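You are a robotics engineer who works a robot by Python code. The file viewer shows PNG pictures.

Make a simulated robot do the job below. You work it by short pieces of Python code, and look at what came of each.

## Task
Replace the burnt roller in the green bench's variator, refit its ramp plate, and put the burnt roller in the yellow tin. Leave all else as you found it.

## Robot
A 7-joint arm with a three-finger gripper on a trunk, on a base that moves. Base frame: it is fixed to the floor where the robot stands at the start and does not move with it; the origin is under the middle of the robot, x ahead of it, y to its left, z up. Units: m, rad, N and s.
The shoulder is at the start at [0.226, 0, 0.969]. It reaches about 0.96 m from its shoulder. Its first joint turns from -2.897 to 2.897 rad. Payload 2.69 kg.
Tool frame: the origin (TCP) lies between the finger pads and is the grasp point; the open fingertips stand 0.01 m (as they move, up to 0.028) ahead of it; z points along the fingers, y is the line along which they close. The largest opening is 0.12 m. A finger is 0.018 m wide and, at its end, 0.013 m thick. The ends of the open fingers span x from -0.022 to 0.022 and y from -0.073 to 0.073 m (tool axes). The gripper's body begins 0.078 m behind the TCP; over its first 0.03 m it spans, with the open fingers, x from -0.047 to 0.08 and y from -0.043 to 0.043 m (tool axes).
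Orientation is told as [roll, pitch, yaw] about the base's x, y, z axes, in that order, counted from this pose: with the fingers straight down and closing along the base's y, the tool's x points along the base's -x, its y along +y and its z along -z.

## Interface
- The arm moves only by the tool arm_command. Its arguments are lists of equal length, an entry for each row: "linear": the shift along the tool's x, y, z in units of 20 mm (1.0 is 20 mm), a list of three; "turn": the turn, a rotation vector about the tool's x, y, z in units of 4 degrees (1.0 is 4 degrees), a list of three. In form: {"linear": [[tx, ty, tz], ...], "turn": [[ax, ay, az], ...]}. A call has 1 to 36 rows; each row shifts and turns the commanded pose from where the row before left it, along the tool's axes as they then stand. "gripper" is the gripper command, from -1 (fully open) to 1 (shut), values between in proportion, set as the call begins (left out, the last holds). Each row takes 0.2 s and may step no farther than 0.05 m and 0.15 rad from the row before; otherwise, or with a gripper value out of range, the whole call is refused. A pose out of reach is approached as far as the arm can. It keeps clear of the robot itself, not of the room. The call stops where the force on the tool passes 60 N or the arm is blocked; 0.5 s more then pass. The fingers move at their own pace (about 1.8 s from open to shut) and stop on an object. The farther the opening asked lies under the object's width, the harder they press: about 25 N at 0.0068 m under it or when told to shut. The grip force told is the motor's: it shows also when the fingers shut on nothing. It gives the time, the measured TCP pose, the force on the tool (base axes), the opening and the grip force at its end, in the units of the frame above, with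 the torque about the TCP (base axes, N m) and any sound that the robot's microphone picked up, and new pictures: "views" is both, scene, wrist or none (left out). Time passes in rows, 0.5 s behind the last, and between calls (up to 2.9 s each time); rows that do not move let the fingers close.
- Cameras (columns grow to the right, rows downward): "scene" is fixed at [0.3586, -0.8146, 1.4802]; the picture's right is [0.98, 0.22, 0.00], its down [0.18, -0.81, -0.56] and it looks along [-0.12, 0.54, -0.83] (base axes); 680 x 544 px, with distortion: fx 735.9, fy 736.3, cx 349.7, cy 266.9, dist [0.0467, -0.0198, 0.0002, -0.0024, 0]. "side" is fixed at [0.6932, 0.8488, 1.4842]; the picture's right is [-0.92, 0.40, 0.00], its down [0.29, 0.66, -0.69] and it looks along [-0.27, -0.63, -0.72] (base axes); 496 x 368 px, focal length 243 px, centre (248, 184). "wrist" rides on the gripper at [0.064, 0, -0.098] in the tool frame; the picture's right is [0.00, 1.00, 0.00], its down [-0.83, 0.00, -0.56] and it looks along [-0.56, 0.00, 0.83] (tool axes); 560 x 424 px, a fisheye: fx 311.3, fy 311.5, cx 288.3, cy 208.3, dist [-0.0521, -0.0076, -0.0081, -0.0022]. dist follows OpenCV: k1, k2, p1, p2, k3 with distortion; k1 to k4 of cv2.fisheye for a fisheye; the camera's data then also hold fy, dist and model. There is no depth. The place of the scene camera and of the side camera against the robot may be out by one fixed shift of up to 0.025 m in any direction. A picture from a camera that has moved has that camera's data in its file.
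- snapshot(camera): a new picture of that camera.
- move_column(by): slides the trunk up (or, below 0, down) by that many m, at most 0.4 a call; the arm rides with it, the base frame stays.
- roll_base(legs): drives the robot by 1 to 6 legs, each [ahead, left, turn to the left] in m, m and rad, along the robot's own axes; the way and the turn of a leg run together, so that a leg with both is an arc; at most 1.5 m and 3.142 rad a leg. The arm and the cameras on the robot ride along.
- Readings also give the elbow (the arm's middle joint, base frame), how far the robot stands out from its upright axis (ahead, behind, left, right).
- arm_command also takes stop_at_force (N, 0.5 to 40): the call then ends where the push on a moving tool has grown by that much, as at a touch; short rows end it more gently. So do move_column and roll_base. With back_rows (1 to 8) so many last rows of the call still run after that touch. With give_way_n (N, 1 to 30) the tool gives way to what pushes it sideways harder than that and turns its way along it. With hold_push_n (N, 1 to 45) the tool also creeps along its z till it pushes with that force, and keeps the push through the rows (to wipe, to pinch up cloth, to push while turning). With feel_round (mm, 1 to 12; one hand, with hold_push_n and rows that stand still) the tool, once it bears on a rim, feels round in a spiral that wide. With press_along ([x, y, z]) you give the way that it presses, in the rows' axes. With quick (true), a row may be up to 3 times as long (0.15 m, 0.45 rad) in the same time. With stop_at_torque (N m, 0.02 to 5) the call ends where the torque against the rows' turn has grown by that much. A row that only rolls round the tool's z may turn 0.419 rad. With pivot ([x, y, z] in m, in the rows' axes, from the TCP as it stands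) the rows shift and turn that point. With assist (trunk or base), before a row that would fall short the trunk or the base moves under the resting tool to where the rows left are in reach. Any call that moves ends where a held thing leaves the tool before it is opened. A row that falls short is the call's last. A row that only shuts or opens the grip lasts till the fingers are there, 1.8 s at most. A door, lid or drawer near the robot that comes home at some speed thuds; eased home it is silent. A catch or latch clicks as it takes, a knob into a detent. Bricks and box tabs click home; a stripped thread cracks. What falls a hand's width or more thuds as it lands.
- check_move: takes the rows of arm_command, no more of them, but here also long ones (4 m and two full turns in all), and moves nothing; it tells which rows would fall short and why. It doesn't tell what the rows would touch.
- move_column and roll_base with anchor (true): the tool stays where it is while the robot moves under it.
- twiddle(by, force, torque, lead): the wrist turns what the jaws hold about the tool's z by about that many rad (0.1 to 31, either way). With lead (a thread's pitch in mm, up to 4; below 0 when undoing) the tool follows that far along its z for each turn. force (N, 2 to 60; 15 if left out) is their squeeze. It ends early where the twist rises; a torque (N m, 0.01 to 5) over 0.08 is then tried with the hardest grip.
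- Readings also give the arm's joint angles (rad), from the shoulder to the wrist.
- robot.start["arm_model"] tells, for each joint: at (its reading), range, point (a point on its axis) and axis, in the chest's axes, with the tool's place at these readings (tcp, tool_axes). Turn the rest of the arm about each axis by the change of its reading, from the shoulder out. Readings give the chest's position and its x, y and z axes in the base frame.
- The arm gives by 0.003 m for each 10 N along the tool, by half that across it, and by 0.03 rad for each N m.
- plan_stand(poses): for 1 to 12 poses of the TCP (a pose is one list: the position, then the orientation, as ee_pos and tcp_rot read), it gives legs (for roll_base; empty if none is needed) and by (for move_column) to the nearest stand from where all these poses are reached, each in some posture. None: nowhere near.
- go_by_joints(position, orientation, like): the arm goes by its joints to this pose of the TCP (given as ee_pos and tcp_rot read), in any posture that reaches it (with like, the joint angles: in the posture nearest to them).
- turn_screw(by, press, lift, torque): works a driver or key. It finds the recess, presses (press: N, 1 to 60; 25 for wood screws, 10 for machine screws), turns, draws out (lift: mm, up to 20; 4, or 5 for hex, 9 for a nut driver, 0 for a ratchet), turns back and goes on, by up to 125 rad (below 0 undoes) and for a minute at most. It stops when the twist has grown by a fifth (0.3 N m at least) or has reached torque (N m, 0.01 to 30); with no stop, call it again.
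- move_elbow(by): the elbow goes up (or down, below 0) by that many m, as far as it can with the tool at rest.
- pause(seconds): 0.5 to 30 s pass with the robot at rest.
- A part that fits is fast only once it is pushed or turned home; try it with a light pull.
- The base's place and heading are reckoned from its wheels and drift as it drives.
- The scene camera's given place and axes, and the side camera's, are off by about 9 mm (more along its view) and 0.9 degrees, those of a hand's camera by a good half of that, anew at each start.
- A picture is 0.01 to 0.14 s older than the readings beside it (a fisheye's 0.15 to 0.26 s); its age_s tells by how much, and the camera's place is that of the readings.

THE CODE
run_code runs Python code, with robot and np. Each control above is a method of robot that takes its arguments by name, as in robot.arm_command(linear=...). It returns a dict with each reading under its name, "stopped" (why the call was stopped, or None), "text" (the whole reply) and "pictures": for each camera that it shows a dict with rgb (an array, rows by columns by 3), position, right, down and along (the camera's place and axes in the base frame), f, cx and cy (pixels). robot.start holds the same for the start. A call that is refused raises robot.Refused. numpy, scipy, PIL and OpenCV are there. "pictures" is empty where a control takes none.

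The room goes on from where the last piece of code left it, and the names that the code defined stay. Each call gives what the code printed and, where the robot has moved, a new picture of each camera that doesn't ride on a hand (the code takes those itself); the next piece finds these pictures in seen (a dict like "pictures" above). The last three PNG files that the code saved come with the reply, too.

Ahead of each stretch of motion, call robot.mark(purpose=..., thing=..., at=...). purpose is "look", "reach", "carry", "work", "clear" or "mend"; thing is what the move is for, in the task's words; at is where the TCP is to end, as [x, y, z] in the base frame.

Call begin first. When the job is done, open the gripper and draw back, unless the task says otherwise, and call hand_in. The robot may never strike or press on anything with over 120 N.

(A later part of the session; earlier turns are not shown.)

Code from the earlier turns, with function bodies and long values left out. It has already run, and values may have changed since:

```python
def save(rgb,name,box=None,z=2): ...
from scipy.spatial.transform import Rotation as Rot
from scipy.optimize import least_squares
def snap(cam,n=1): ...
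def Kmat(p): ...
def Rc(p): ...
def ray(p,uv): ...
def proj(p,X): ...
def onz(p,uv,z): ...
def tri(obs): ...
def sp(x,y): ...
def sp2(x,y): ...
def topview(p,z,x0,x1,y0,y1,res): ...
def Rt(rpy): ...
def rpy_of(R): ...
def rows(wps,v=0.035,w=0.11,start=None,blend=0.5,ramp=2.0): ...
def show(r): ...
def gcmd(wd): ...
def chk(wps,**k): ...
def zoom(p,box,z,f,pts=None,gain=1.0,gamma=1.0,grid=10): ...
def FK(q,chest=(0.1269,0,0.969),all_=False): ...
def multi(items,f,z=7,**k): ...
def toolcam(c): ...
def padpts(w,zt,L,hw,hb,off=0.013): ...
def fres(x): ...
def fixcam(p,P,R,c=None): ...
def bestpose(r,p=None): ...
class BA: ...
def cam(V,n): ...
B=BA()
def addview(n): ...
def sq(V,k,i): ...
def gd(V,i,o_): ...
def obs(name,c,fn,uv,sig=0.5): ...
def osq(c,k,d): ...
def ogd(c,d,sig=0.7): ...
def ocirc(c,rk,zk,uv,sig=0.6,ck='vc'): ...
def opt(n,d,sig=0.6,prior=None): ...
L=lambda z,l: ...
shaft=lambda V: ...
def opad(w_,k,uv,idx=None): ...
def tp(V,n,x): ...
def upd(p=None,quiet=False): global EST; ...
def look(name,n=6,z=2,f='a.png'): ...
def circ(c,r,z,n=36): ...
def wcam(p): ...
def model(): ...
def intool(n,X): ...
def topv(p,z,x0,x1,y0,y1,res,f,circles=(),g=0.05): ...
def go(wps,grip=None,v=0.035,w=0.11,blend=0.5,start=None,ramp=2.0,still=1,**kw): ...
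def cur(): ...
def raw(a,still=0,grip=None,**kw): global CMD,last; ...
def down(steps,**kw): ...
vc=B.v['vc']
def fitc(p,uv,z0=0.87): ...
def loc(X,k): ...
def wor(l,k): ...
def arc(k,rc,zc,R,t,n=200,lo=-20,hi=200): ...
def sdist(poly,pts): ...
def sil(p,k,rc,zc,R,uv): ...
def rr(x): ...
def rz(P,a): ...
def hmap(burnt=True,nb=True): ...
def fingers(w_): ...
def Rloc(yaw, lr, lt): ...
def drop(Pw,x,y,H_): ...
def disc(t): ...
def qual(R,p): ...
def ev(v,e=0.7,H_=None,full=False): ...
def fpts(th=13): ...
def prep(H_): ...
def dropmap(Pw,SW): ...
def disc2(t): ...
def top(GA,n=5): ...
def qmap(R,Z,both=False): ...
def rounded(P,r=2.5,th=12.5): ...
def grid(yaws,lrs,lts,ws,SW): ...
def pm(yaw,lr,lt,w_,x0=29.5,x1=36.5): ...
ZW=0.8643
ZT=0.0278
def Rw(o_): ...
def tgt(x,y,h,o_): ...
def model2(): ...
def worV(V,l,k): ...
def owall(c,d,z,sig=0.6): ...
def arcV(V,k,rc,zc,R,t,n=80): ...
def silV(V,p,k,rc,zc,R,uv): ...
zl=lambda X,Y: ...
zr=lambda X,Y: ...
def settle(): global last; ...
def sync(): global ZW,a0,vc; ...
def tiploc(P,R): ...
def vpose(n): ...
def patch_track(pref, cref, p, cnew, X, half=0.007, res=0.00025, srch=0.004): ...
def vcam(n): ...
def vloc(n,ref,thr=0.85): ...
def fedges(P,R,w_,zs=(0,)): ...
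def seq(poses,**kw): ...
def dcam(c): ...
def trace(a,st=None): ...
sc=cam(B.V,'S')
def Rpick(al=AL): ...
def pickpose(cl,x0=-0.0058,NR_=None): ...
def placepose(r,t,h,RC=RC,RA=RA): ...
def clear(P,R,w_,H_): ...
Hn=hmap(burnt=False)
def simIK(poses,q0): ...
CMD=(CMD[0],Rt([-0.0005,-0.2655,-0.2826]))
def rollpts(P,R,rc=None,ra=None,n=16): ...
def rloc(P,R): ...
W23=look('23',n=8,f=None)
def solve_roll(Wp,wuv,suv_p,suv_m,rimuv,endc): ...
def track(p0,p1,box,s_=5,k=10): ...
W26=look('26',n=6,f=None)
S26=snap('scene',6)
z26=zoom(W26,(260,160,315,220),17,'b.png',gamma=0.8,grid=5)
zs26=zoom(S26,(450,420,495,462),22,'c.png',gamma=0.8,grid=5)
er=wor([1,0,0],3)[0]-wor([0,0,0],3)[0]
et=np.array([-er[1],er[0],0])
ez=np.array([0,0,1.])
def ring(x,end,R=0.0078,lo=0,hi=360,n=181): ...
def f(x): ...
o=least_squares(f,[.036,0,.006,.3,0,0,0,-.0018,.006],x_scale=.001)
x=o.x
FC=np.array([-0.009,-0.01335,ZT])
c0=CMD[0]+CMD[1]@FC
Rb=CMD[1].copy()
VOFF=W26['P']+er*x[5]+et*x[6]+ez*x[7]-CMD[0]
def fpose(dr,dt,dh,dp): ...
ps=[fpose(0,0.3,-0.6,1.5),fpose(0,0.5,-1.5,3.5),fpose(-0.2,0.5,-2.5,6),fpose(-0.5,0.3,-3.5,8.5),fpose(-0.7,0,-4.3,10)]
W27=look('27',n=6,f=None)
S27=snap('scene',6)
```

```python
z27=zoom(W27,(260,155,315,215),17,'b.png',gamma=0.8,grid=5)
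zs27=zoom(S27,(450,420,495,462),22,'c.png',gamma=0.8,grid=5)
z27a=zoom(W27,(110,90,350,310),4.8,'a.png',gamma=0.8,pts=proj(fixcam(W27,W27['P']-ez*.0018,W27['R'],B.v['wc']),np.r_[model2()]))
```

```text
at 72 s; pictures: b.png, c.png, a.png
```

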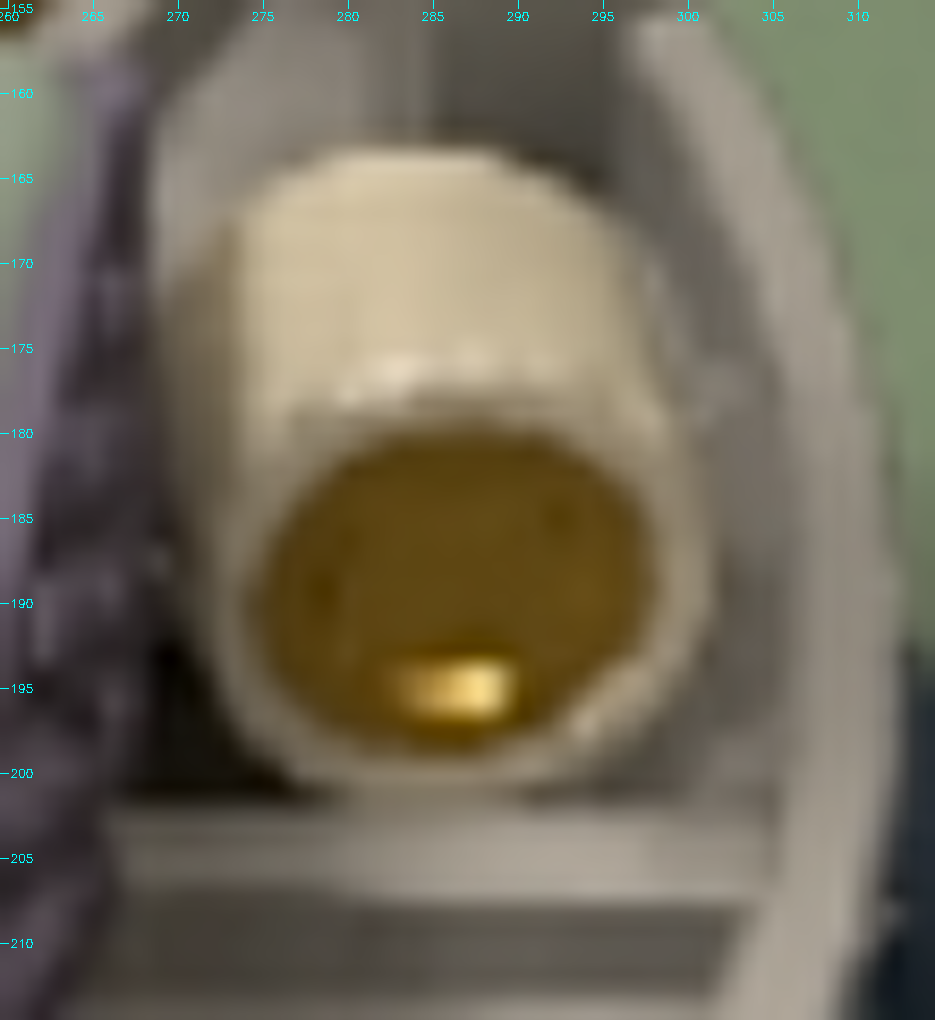

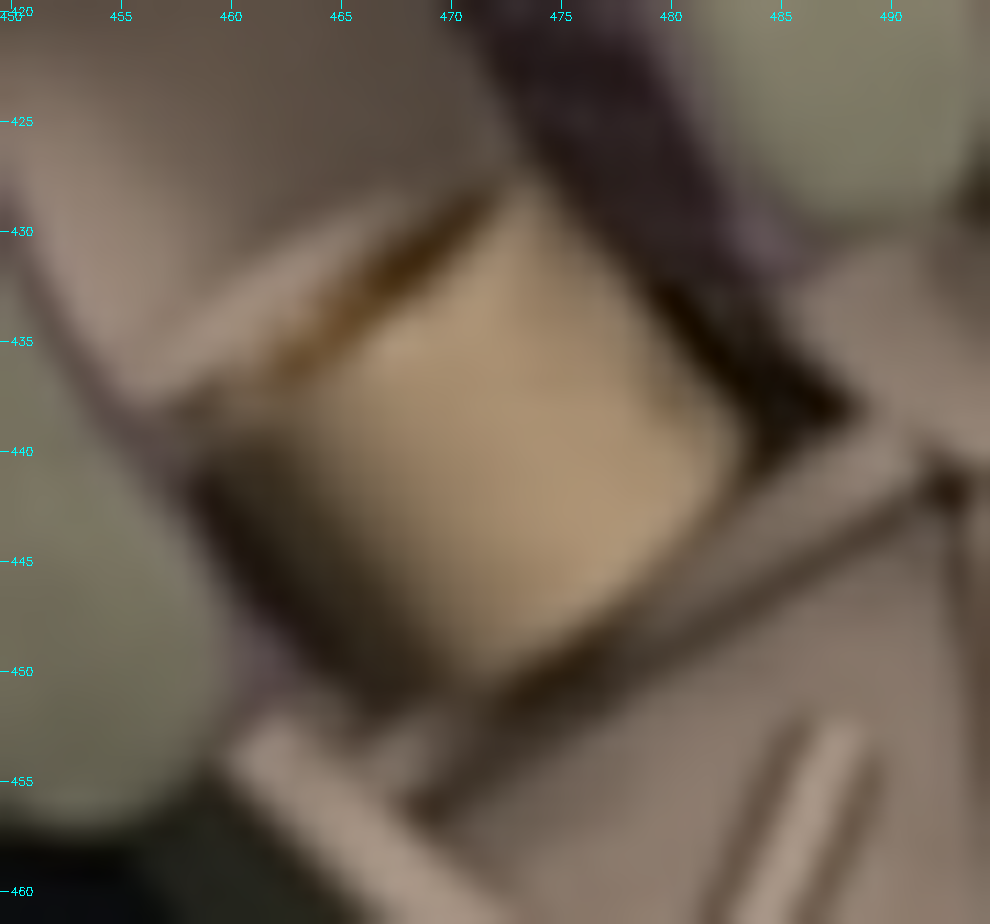

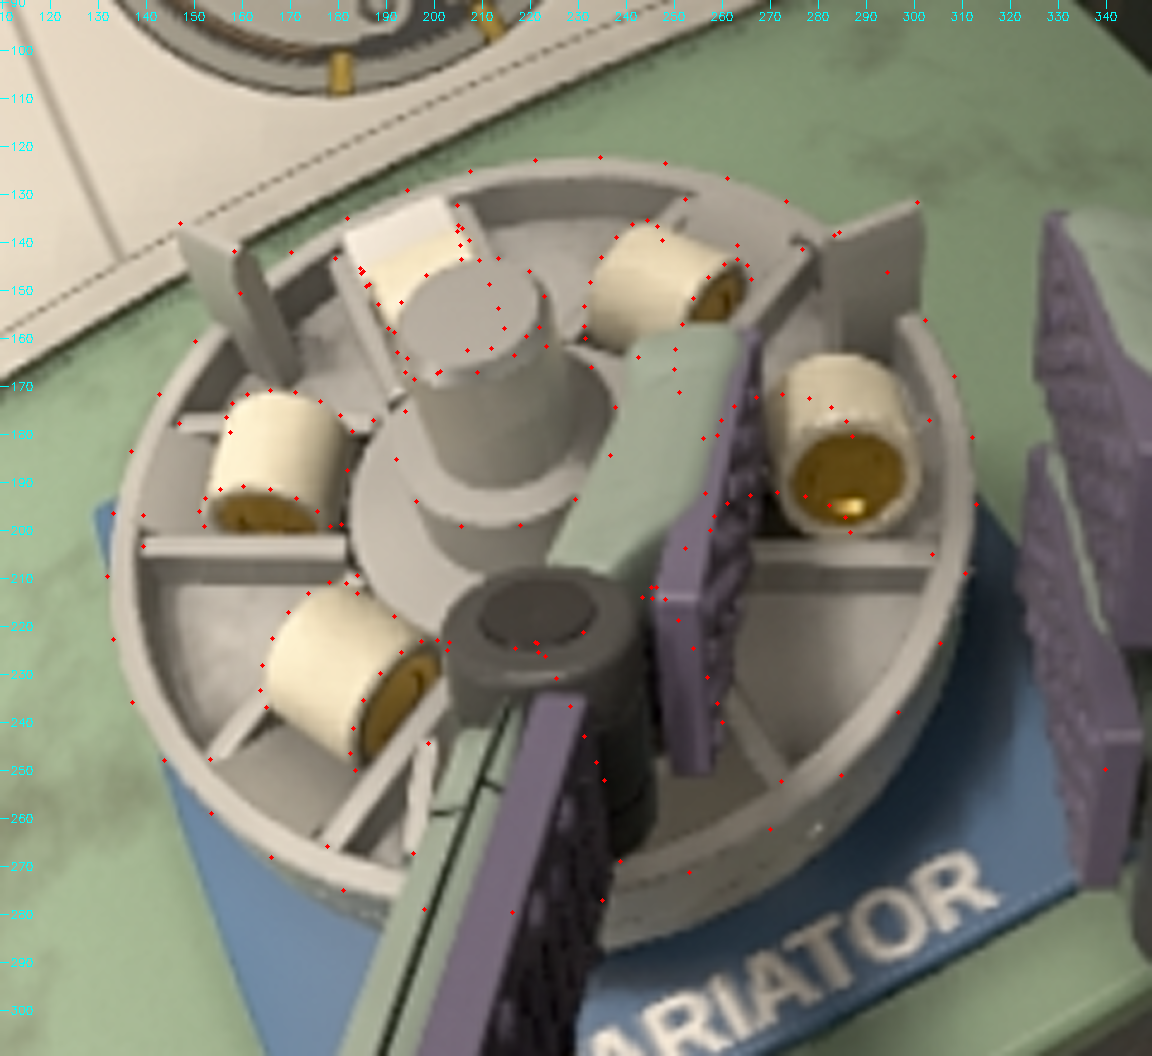

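```python
def fitroll(Wp,wall,rim,core,near,far,sfar,snear,x0,extra=None):
    def f(x):
        c=fixcam(Wp,Wp['P']+er*x[5]+et*x[6]+ez*x[7],Wp['R'],B.v['wc'])
        wl=proj(c,wor(np.c_[np.linspace(.02,.05,30),np.full(30,-.0087),np.full(30,ZW)],3))
        return np.r_[sdist(wl,wall)/.2,sdist(proj(c,circ(vc,0.0497,ZW+.002,400)),rim)/.4,sdist(proj(c,ring(x,-0.0065,0.0059)),core)/.3,sdist(proj(c,ring(x,-0.0063)),near)/.4,sdist(proj(c,ring(x,0.0063)),far)/.4,
          sdist(proj(sc,ring(x,0.0063,lo=10,hi=170)),sfar)/.5,sdist(proj(sc,ring(x,-0.0063,lo=10,hi=170)),snear)/.5,(x[5:8]-[0,0,-0.0016])/.001]
    o=least_squares(f,x0,x_scale=.001);x=o.x;print(x*1000,np.degrees(x[3:5]),o.fun.std())
    for e in(-1,1):
        l=(loc(ring(x,e*.0065,.008),3)-[0,0,ZW])*1000;u=l[l[:,2]<0.3];print(e,'lowest',l[l[:,2].argmin()],'inner',l[l[:,0].argmin()],'t range below wall',(u[:,1].min(),u[:,1].max()) if len(u) else None)
    P=Wp['P']+er*x[5]+et*x[6]+ez*x[7];print('finger tip',(loc(fedges(P,Wp['R'],26.7)[[0,12]],3)-[0,0,ZW])*1000);return x,P
x27,P27=fitroll(W27,L(z27,[(200,848),(700,856)]),[z27(905,640)],L(z27,[(252,610),(320,475),(475,420),(600,462),(657,570),(585,690),(440,760),(305,718)]),L(z27,[(280,778),(620,750),(718,580)]),L(z27,[(410,143),(255,197),(570,182),(625,240)]),L(zs27,[(520,665),(620,590),(710,500)]),L(zs27,[(335,365),(420,290),(490,225)]),x[:8])
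VOFF=P27-CMD[0]
ps=[fpose(-0.2,1.0,-4.3,11),fpose(0.3,2.2,-4.1,12),fpose(0.7,3.4,-3.7,13),fpose(1.1,4.5,-3.3,13.5),fpose(1.4,5.5,-3.0,14)]
for P,R in ps: print(clear(P+VOFF,R,26.7,Hn),(loc(fedges(P+VOFF,R,26.7)[[0]],3)-[0,0,ZW])*1000)
```

```text
[ 35.1798   0.9123   5.9859 363.232  155.2417   0.0144  -0.4833  -1.1716] [20.8117  8.8947] 0.7446527883444521
-1 lowest [36.5587 -7.8987  0.8173] inner [28.204  -6.1286  8.817 ] t range below wall None
1 lowest [34.6798  4.1069 -3.8016] inner [26.3251  5.8771  4.1981] t range below wall (np.float64(3.8465970457357237), np.float64(6.688920073252793))
finger tip [[27.9211 -2.5164  3.1719]
 [27.8454  5.226  19.4216]]
(np.float64(3.1), array([20.4, -1.4,  0.2])) [[28.3815 -1.4437  3.2751]]
(np.float64(3.3), array([19.9, -0.2,  0.2])) [[28.8815 -0.2437  3.4751]]
(np.float64(3.7), array([20.3,  1. ,  0.2])) [[29.2815  0.9563  3.8751]]
(np.float64(4.1), array([20.7,  2.1,  0.2])) [[29.6815  2.0563  4.2751]]
(np.float64(4.4), array([20. ,  3.1,  0.2])) [[29.9815  3.0563  4.5751]]
at 72 s; pictures: none, as the robot has not moved
```

```python
ps=[fpose(-0.4,1.0,-4.3,11),fpose(-0.1,2.2,-4.2,12),fpose(0.2,3.5,-4.0,13),fpose(0.5,4.8,-3.9,13.5),fpose(0.7,6.0,-3.8,14)]
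robot.mark(purpose='mend',thing='new roller',at=ps[-1][0].tolist())
seq(ps,stop_at_force=4);settle()
W28=look('28',n=6,f=None);S28=snap('scene',6)
z28=zoom(W28,(260,155,315,225),15,'b.png',gamma=0.8,grid=5)
zs28=zoom(S28,(450,420,495,462),22,'c.png',gamma=0.8,grid=5)
```

```text
{'stopped': None, 'time': 73.2, 'ee_pos': [0.3797, -0.5569, 0.8915], 'tcp_rot': [-0.005, 1.062, 2.334], 'wrist_force': [0.0, 2.2, 0.7], 'torque': [0.06, -0.03, 0.06], 'gripper_width': 0.0271, 'finger_force': 1.3, 'joint angles': [0.476, 1.838, 1.62, 2.128, 2.398, 1.66, -1.826], 'elbow': [0.5177, -0.1919, 1.0619], 'chest position': [0.126, 0.0007, 0.9699]}
CMD [ 0.3793 -0.5576  0.8904] [0.     1.0588 2.338 ]
{'stopped': None, 'time': 73.8, 'ee_pos': [0.3795, -0.5569, 0.8916], 'tcp_rot': [-0.005, 1.064, 2.335], 'wrist_force': [0.8, 1.1, 0.6], 'torque': [0.0, -0.02, 0.02], 'gripper_width': 0.0271, 'finger_force': 0.2, 'joint angles': [0.478, 1.838, 1.62, 2.128, 2.398, 1.66, -1.827], 'elbow': [0.5177, -0.1919, 1.0619], 'chest position': [0.126, 0.0007, 0.9699]}
  >> mean force: [0.75, 0.59, 0.38]
fk/ee/cam [ 0.3787 -0.5566  0.8908] [ 0.3795 -0.5569  0.8916] [ 0.3794 -0.5574  0.8919] [-0.0067  1.0614  2.3312] [-0.005  1.064  2.335] [-0.0028  1.061   2.3349]
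EST [ 0.3792 -0.557   0.8914] [-0.0048  1.0622  2.3337]
at 74 s; pictures: scene, side, b.png, c.png
```

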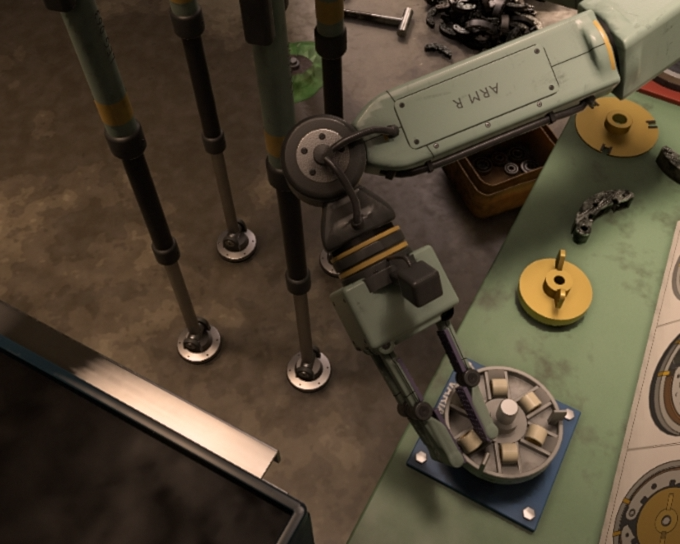

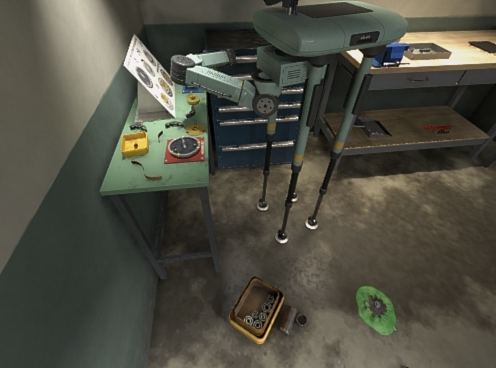

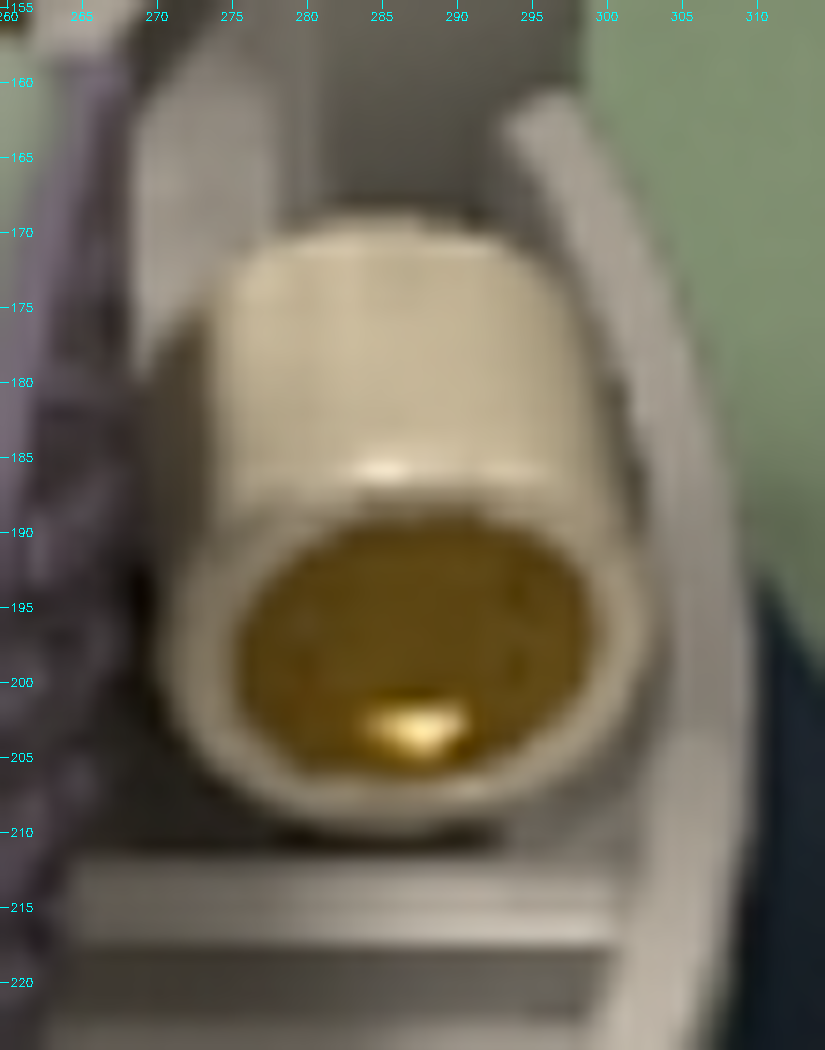

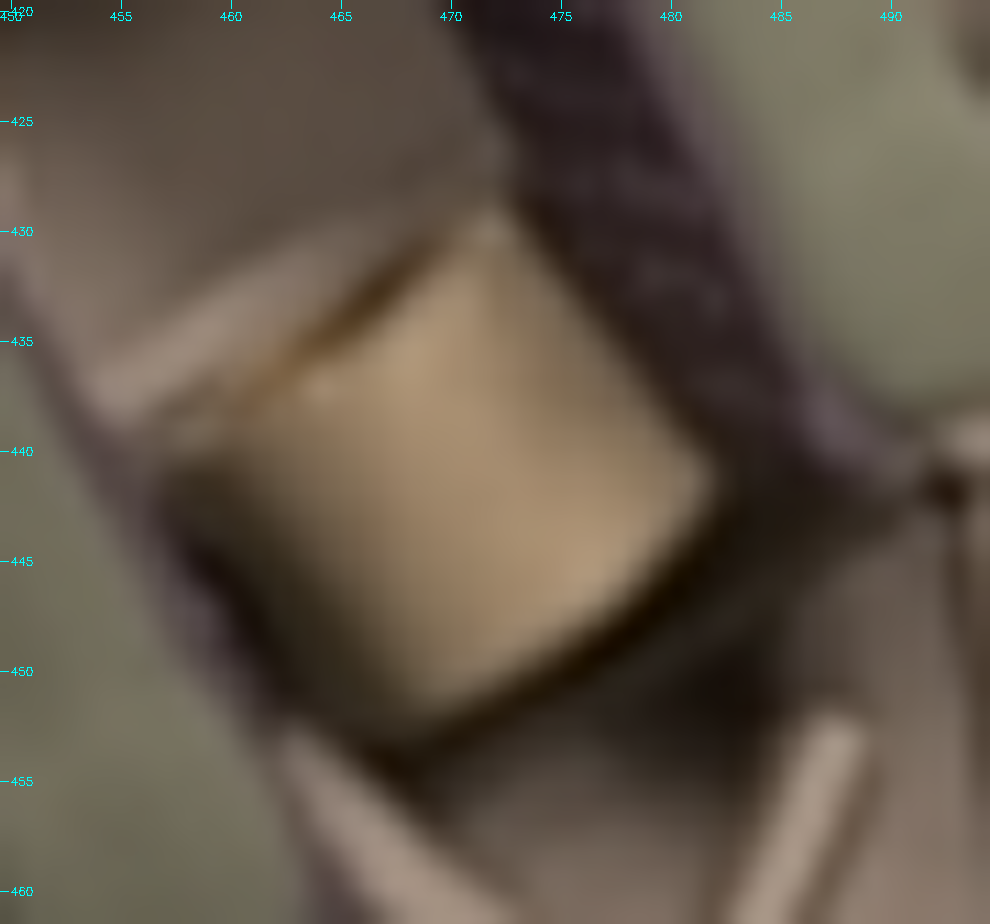

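```python
x28,P28=fitroll(W28,L(z28,[(120,900),(560,902)]),[z28(757,690)],L(z28,[(235,660),(300,555),(450,510),(560,545),(603,630),(540,730),(400,777),(280,750)]),L(z28,[(380,830),(230,785),(560,770),(650,620),(162,660)]),L(z28,[(380,210),(230,265),(520,245),(575,300)]),L(zs28,[(480,700),(590,625),(680,530)]),L(zs28,[(290,385),(370,320),(440,255)]),x27)
VOFF=P28-CMD[0]
ps=[fpose(0.0,6.4,-4.5,15.5),fpose(-1.0,6.8,-5.2,17.5),fpose(-2.1,7.1,-5.6,19.5),fpose(-3.0,7.3,-5.8,21)]
for P,R in ps: print(clear(P+VOFF,R,27.1,Hn),(loc(fedges(P+VOFF,R,27.1)[[0]],3)-[0,0,ZW])*1000)
```

```text
[ 37.3404   1.6765   7.4993 307.0955 159.944   -0.1798   0.2245  -1.5806] [17.5953  9.1641] 0.8293964951292663
-1 lowest [38.7124 -6.8278  1.8385] inner [30.4207 -5.6303  9.7303] t range below wall None
1 lowest [36.7388  5.4058 -2.0913] inner [28.4471  6.6033  5.8006] t range below wall (np.float64(5.0871324615581734), np.float64(7.051334222284638))
finger tip [[29.5169  3.2568  2.9115]
 [29.5543 12.0224 18.6329]]
(np.float64(1.9), array([19.7,  3.6,  0.2])) [[28.6667  3.5841  2.113 ]]
(np.float64(1.2), array([19.7,  4. ,  0.2])) [[27.6667  3.9841  1.413 ]]
(np.float64(0.8), array([19.6,  4.3,  0.2])) [[26.5667  4.2841  1.013 ]]
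(np.float64(0.6), array([19.7,  4.5,  0.2])) [[25.6667  4.4841  0.813 ]]
at 74 s; pictures: none, as the robot has not moved
```

```python
ps=[fpose(-0.2,6.2,-4.3,15),fpose(-1.2,6.5,-4.9,16.5),fpose(-2.2,6.8,-5.2,18),fpose(-3.0,7.0,-5.3,19.5)]
seq(ps,stop_at_force=4);settle()
W29=look('29',n=6,f=None);S29=snap('scene',6)
z29=zoom(W29,(255,150,320,225),14,'b.png',gamma=0.8,grid=5)
zs29=zoom(S29,(450,420,495,462),22,'c.png',gamma=0.8,grid=5)
```

```text
{'stopped': None, 'time': 75.0, 'ee_pos': [0.3847, -0.5571, 0.891], 'tcp_rot': [0.003, 0.96, 2.341], 'wrist_force': [0.7, 0.1, 0.9], 'torque': [0.03, -0.02, 0.04], 'gripper_width': 0.0271, 'finger_force': 0.3, 'joint angles': [0.454, 1.826, 1.564, 2.089, 2.292, 1.628, -1.759], 'elbow': [0.5238, -0.1843, 1.0598], 'chest position': [0.126, 0.0007, 0.9699]}
CMD [ 0.3842 -0.5573  0.8907] [0.     0.9628 2.338 ]
{'stopped': None, 'time': 75.6, 'ee_pos': [0.3846, -0.5571, 0.891], 'tcp_rot': [0.006, 0.962, 2.344], 'wrist_force': [0.6, 0.5, -0.2], 'torque': [-0.02, -0.01, -0.01], 'gripper_width': 0.0271, 'finger_force': 0.3, 'joint angles': [0.454, 1.824, 1.564, 2.089, 2.292, 1.628, -1.761], 'elbow': [0.5238, -0.1843, 1.0598], 'chest position': [0.126, 0.0007, 0.9699]}
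  >> mean force: [0.25, 0.57, -0.05]
fk/ee/cam [ 0.3835 -0.5567  0.8905] [ 0.3846 -0.5571  0.891 ] [ 0.3855 -0.5584  0.8895] [0.0059 0.96   2.3434] [0.006 0.962 2.344] [0.0099 0.9611 2.3466]
EST [ 0.3845 -0.5574  0.8903] [0.0072 0.961  2.3447]
at 76 s; pictures: scene, side, b.png, c.png
```

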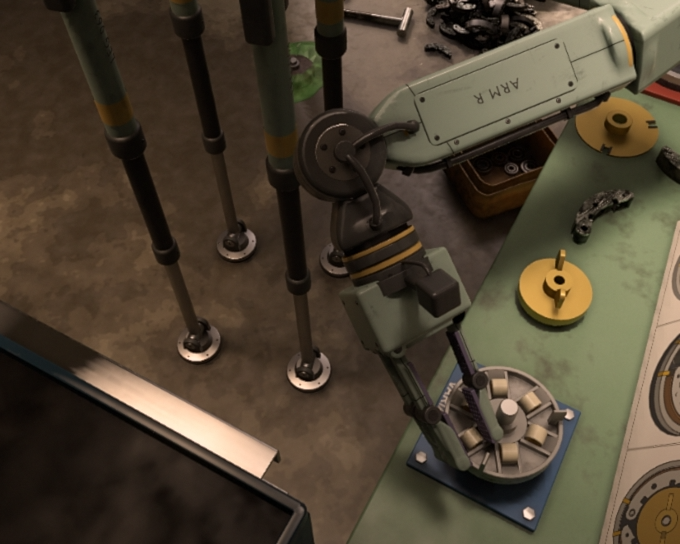

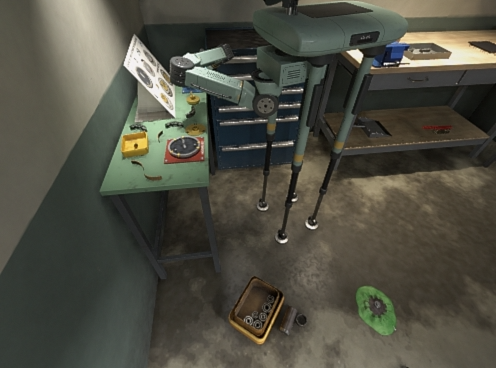

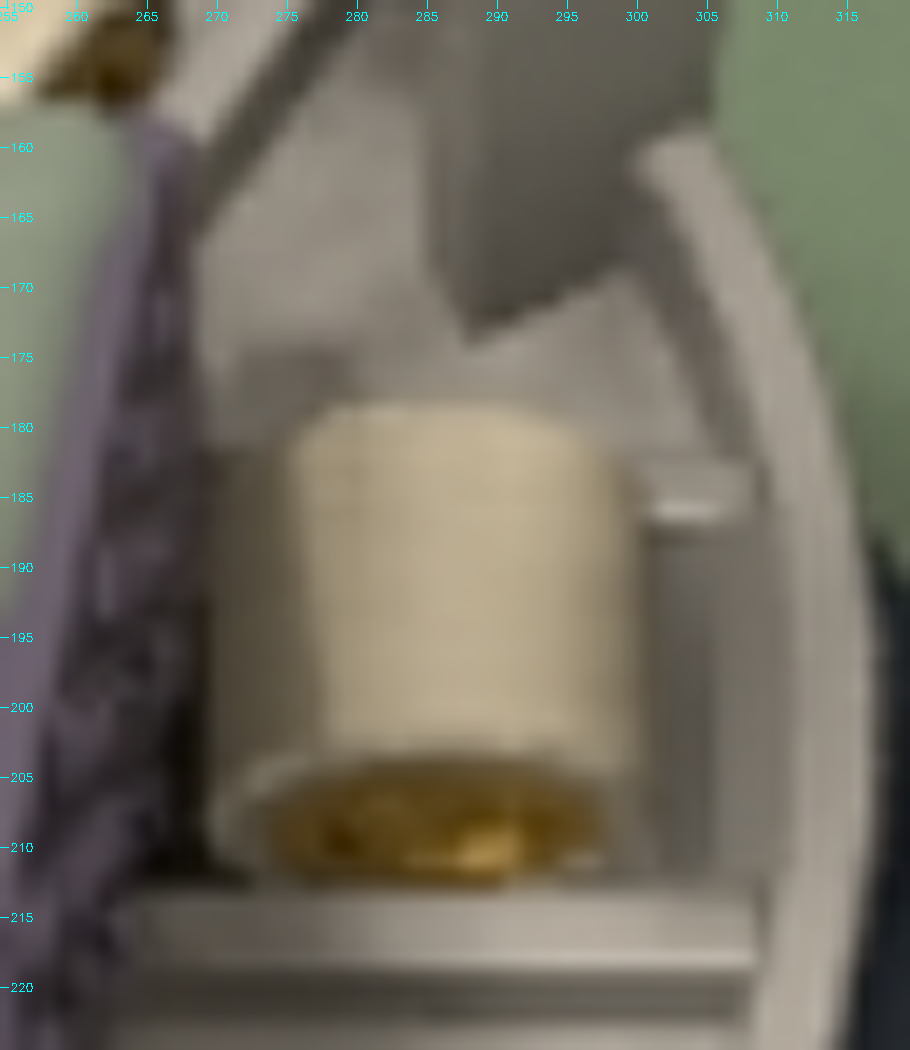

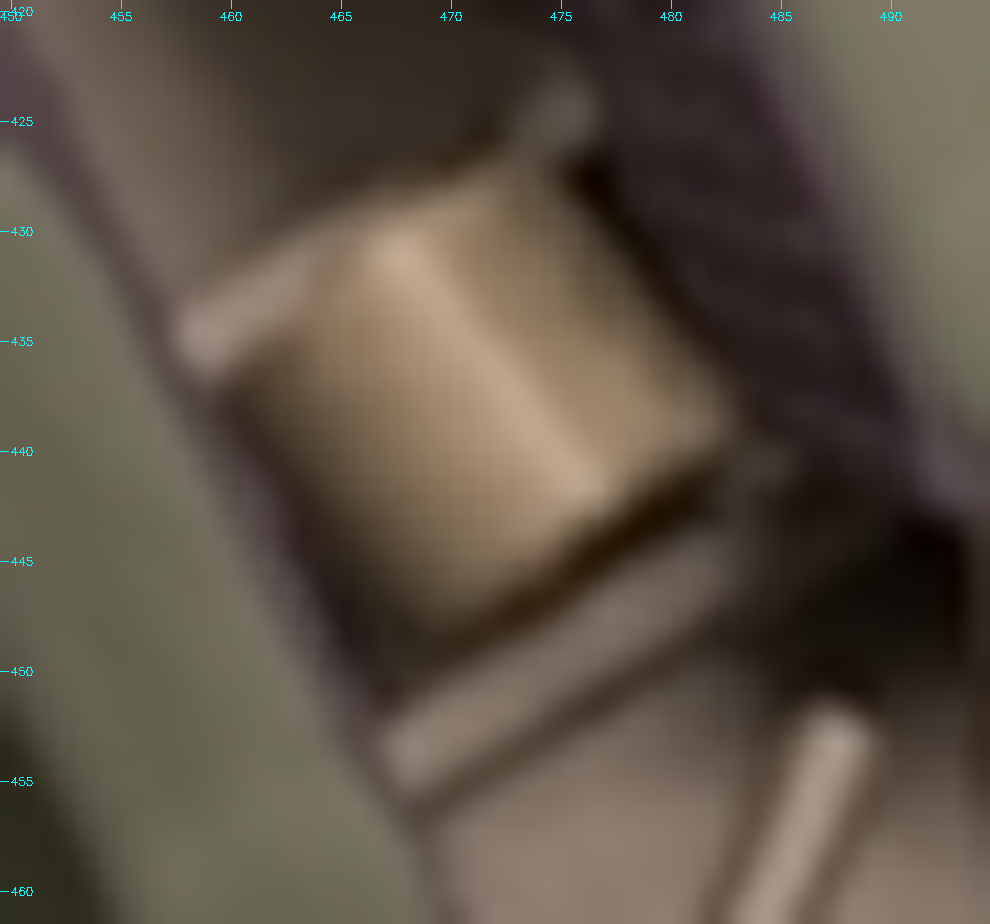

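```python
ps=[fpose(-3.0,7.0,-2.5,19.5),fpose(-3.0,7.0,3.5,20),fpose(-3.0,6.5,13,22),fpose(-3.0,5.0,24,26),fpose(-3.0,2.0,34,31),fpose(-3.0,-1.0,39,34)]
robot.mark(purpose='clear',thing='new roller',at=ps[-1][0].tolist())
seq(ps);settle()
W30=look('30',n=6,f=None);S30=snap('scene',6)
z30=zoom(W30,(130,90,350,290),5,'b.png',gamma=0.8)
zs30=zoom(S30,(435,355,575,495),7.5,'c.png',gamma=0.7)
```

```text
{'stopped': None, 'time': 77.1, 'ee_pos': [0.3843, -0.5545, 0.9395], 'tcp_rot': [0.0, 0.71, 2.338], 'wrist_force': [-0.3, -0.5, -0.1], 'torque': [0.0, 0.02, -0.01], 'gripper_width': 0.0265, 'finger_force': 0.1, 'joint angles': [0.449, 1.854, 1.374, 1.916, 1.951, 1.655, -1.543], 'elbow': [0.5213, -0.1826, 1.0773], 'chest position': [0.126, 0.0007, 0.9699]}
CMD [ 0.3831 -0.5562  0.9387] [0.     0.7097 2.338 ]
{'stopped': None, 'time': 77.6, 'ee_pos': [0.3842, -0.5546, 0.9396], 'tcp_rot': [0.0, 0.71, 2.336], 'wrist_force': [-0.5, 0.2, -0.2], 'torque': [-0.01, -0.02, 0.0], 'gripper_width': 0.0265, 'finger_force': 0.1, 'joint angles': [0.449, 1.854, 1.374, 1.916, 1.95, 1.655, -1.541], 'elbow': [0.5216, -0.1808, 1.0767], 'chest position': [0.126, 0.0007, 0.9699]}
  >> mean force: [0.22, -0.29, 0.36]
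fk/ee/cam [ 0.3841 -0.5547  0.9397] [ 0.3842 -0.5546  0.9396] [ 0.384  -0.5556  0.9383] [-0.0016  0.7104  2.3367] [0.    0.71  2.336] [0.0002 0.7096 2.3353]
EST [ 0.3841 -0.5549  0.9392] [-0.0005  0.71    2.336 ]
at 78 s; pictures: scene, side, b.png, c.png
```

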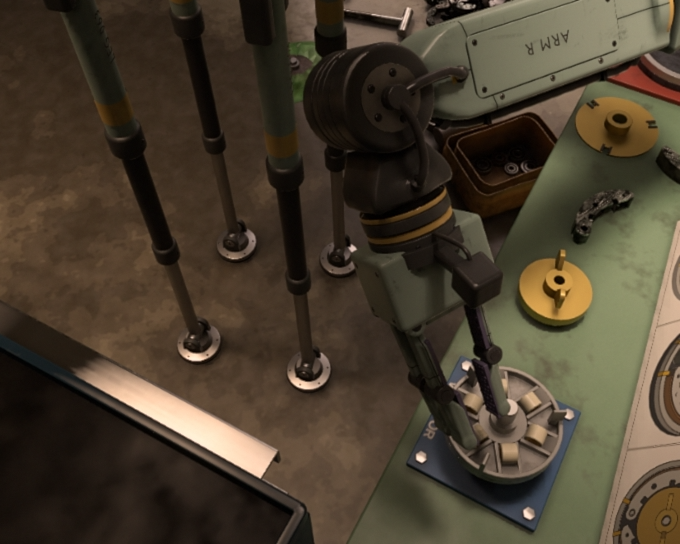

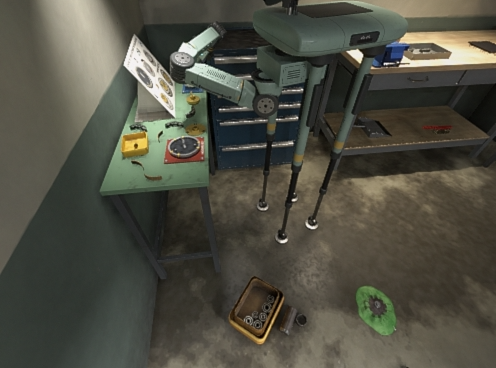

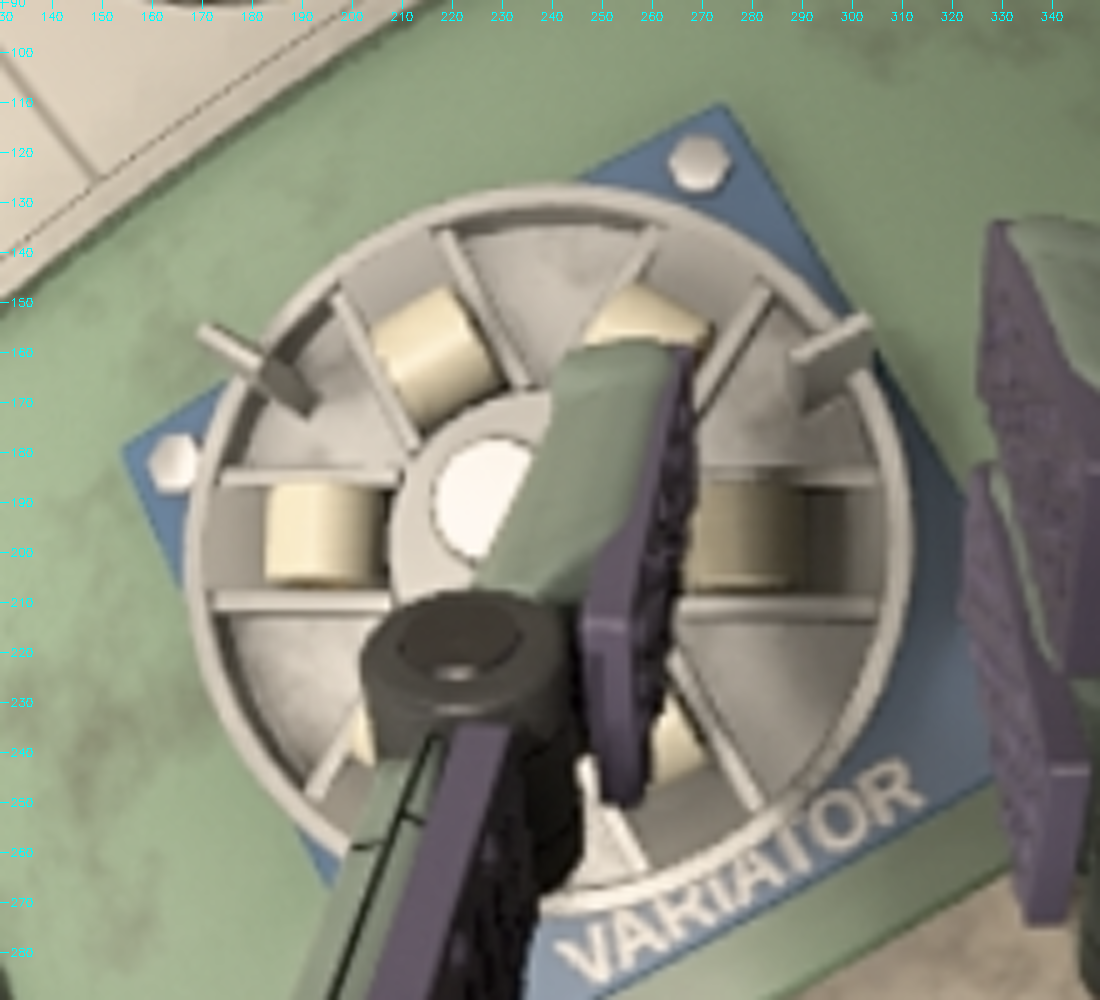

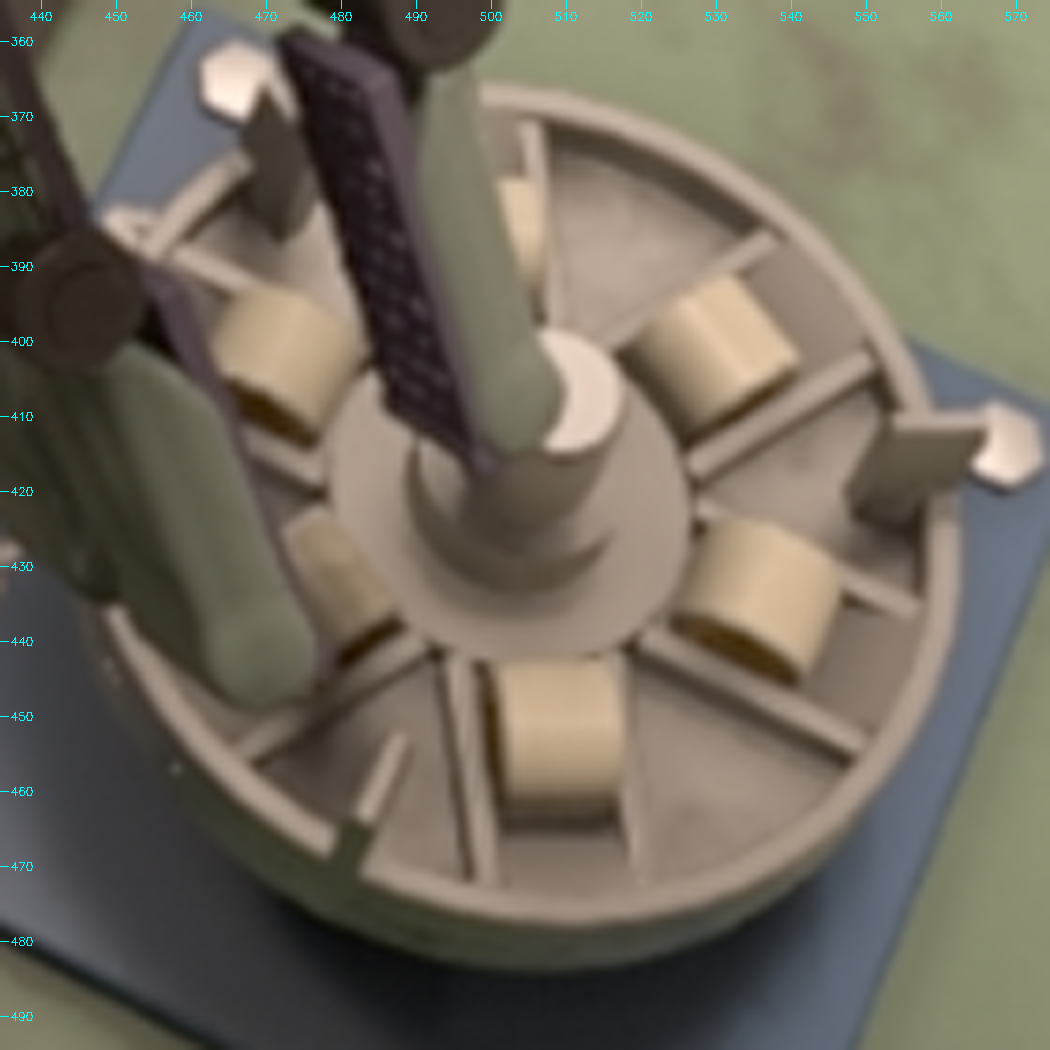

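```python
CMD=(CMD[0]+[0.0007,0.0006,0.0008],CMD[1])
wp=[([0.41,-0.49,0.958],[0,0.48,1.95]),([0.512,-0.16,0.935],[0,0.02,0.15]),([0.5205,-0.1228,0.874],[0,0,0])]
a=rows(wp,0.035,0.14,blend=0.8);t=robot.check_move(**a)['text'];print(len(a['linear']),t)
for p,R in trace(a): print(p.round(3),round((p+(fingers(46)/1000+[0,0,ZT])@R.T)[:,2].min(),3),end='; ')
if 'every row' in t:
    robot.mark(purpose='reach',thing='ramp plate',at=[0.5207,-0.1228,0.852])
    raw(a,grip=0.046);settle();W31=look('31',n=6,f=None);S31=snap('scene',8)
    z31=zoom(W31,(180,20,420,260),4.5,'b.png',gamma=0.7)
    zoom(S31,(435,355,575,495),7.5,'c.png',gamma=0.7,pts=proj(sc,np.concatenate([arc(k,.029,ZW+.0009,.008,sg*.0065,9,0,180) for k in range(6) for sg in(-1,1)])))
```

```text
21 every row is in reach
[ 0.386 -0.551  0.941] 0.905; [ 0.392 -0.536  0.945] 0.909; [ 0.4   -0.516  0.951] 0.915; [ 0.407 -0.495  0.955] 0.919; [ 0.415 -0.473  0.956] 0.921; [ 0.423 -0.449  0.955] 0.919; [ 0.43  -0.425  0.953] 0.917; [ 0.438 -0.4    0.952] 0.915; [ 0.445 -0.376  0.95 ] 0.913; [ 0.453 -0.352  0.948] 0.912; [ 0.46  -0.327  0.947] 0.91; [ 0.468 -0.303  0.945] 0.909; [ 0.475 -0.279  0.943] 0.909; [ 0.483 -0.254  0.942] 0.908; [ 0.49 -0.23  0.94] 0.907; [ 0.498 -0.206  0.938] 0.907; [ 0.505 -0.182  0.935] 0.905; [ 0.512 -0.16   0.924] 0.896; [ 0.516 -0.141  0.902] 0.874; [ 0.519 -0.127  0.881] 0.853; [ 0.52  -0.123  0.874] 0.846; {'stopped': None, 'time': 82.1, 'ee_pos': [0.5202, -0.1242, 0.8758], 'tcp_rot': [-0.005, 0.002, -0.001], 'wrist_force': [-0.1, 0.0, 0.5], 'torque': [0.01, -0.01, 0.01], 'gripper_width': 0.0457, 'finger_force': 0.0, 'joint angles': [-0.817, 1.77, 1.204, 2.332, 1.169, 1.686, 1.566], 'elbow': [0.4892, 0.2345, 1.0534], 'chest position': [0.126, 0.0007, 0.9697]}
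CMD [ 0.5205 -0.1228  0.874 ] [0. 0. 0.]
{'stopped': None, 'time': 82.6, 'ee_pos': [0.5202, -0.1243, 0.876], 'tcp_rot': [-0.003, 0.001, 0.001], 'wrist_force': [-0.2, 0.0, 0.2], 'torque': [-0.03, -0.01, -0.03], 'gripper_width': 0.0457, 'finger_force': 0.1, 'joint angles': [-0.817, 1.772, 1.204, 2.332, 1.168, 1.688, 1.564], 'elbow': [0.4892, 0.2345, 1.0534], 'chest position': [0.126, 0.0007, 0.9697]}
  >> mean force: [0.01, 0.06, -0.05]
fk/ee/cam [ 0.5196 -0.1225  0.8742] [ 0.5202 -0.1243  0.876 ] [ 0.52   -0.1245  0.8738] [0.0005 0.0024 0.001 ] [-0.003  0.001  0.001] [-0.0011  0.0014  0.0023]
EST [ 0.5199 -0.1237  0.8747] [-0.0012  0.0016  0.0014]
at 83 s; pictures: scene, side, b.png, c.png
```

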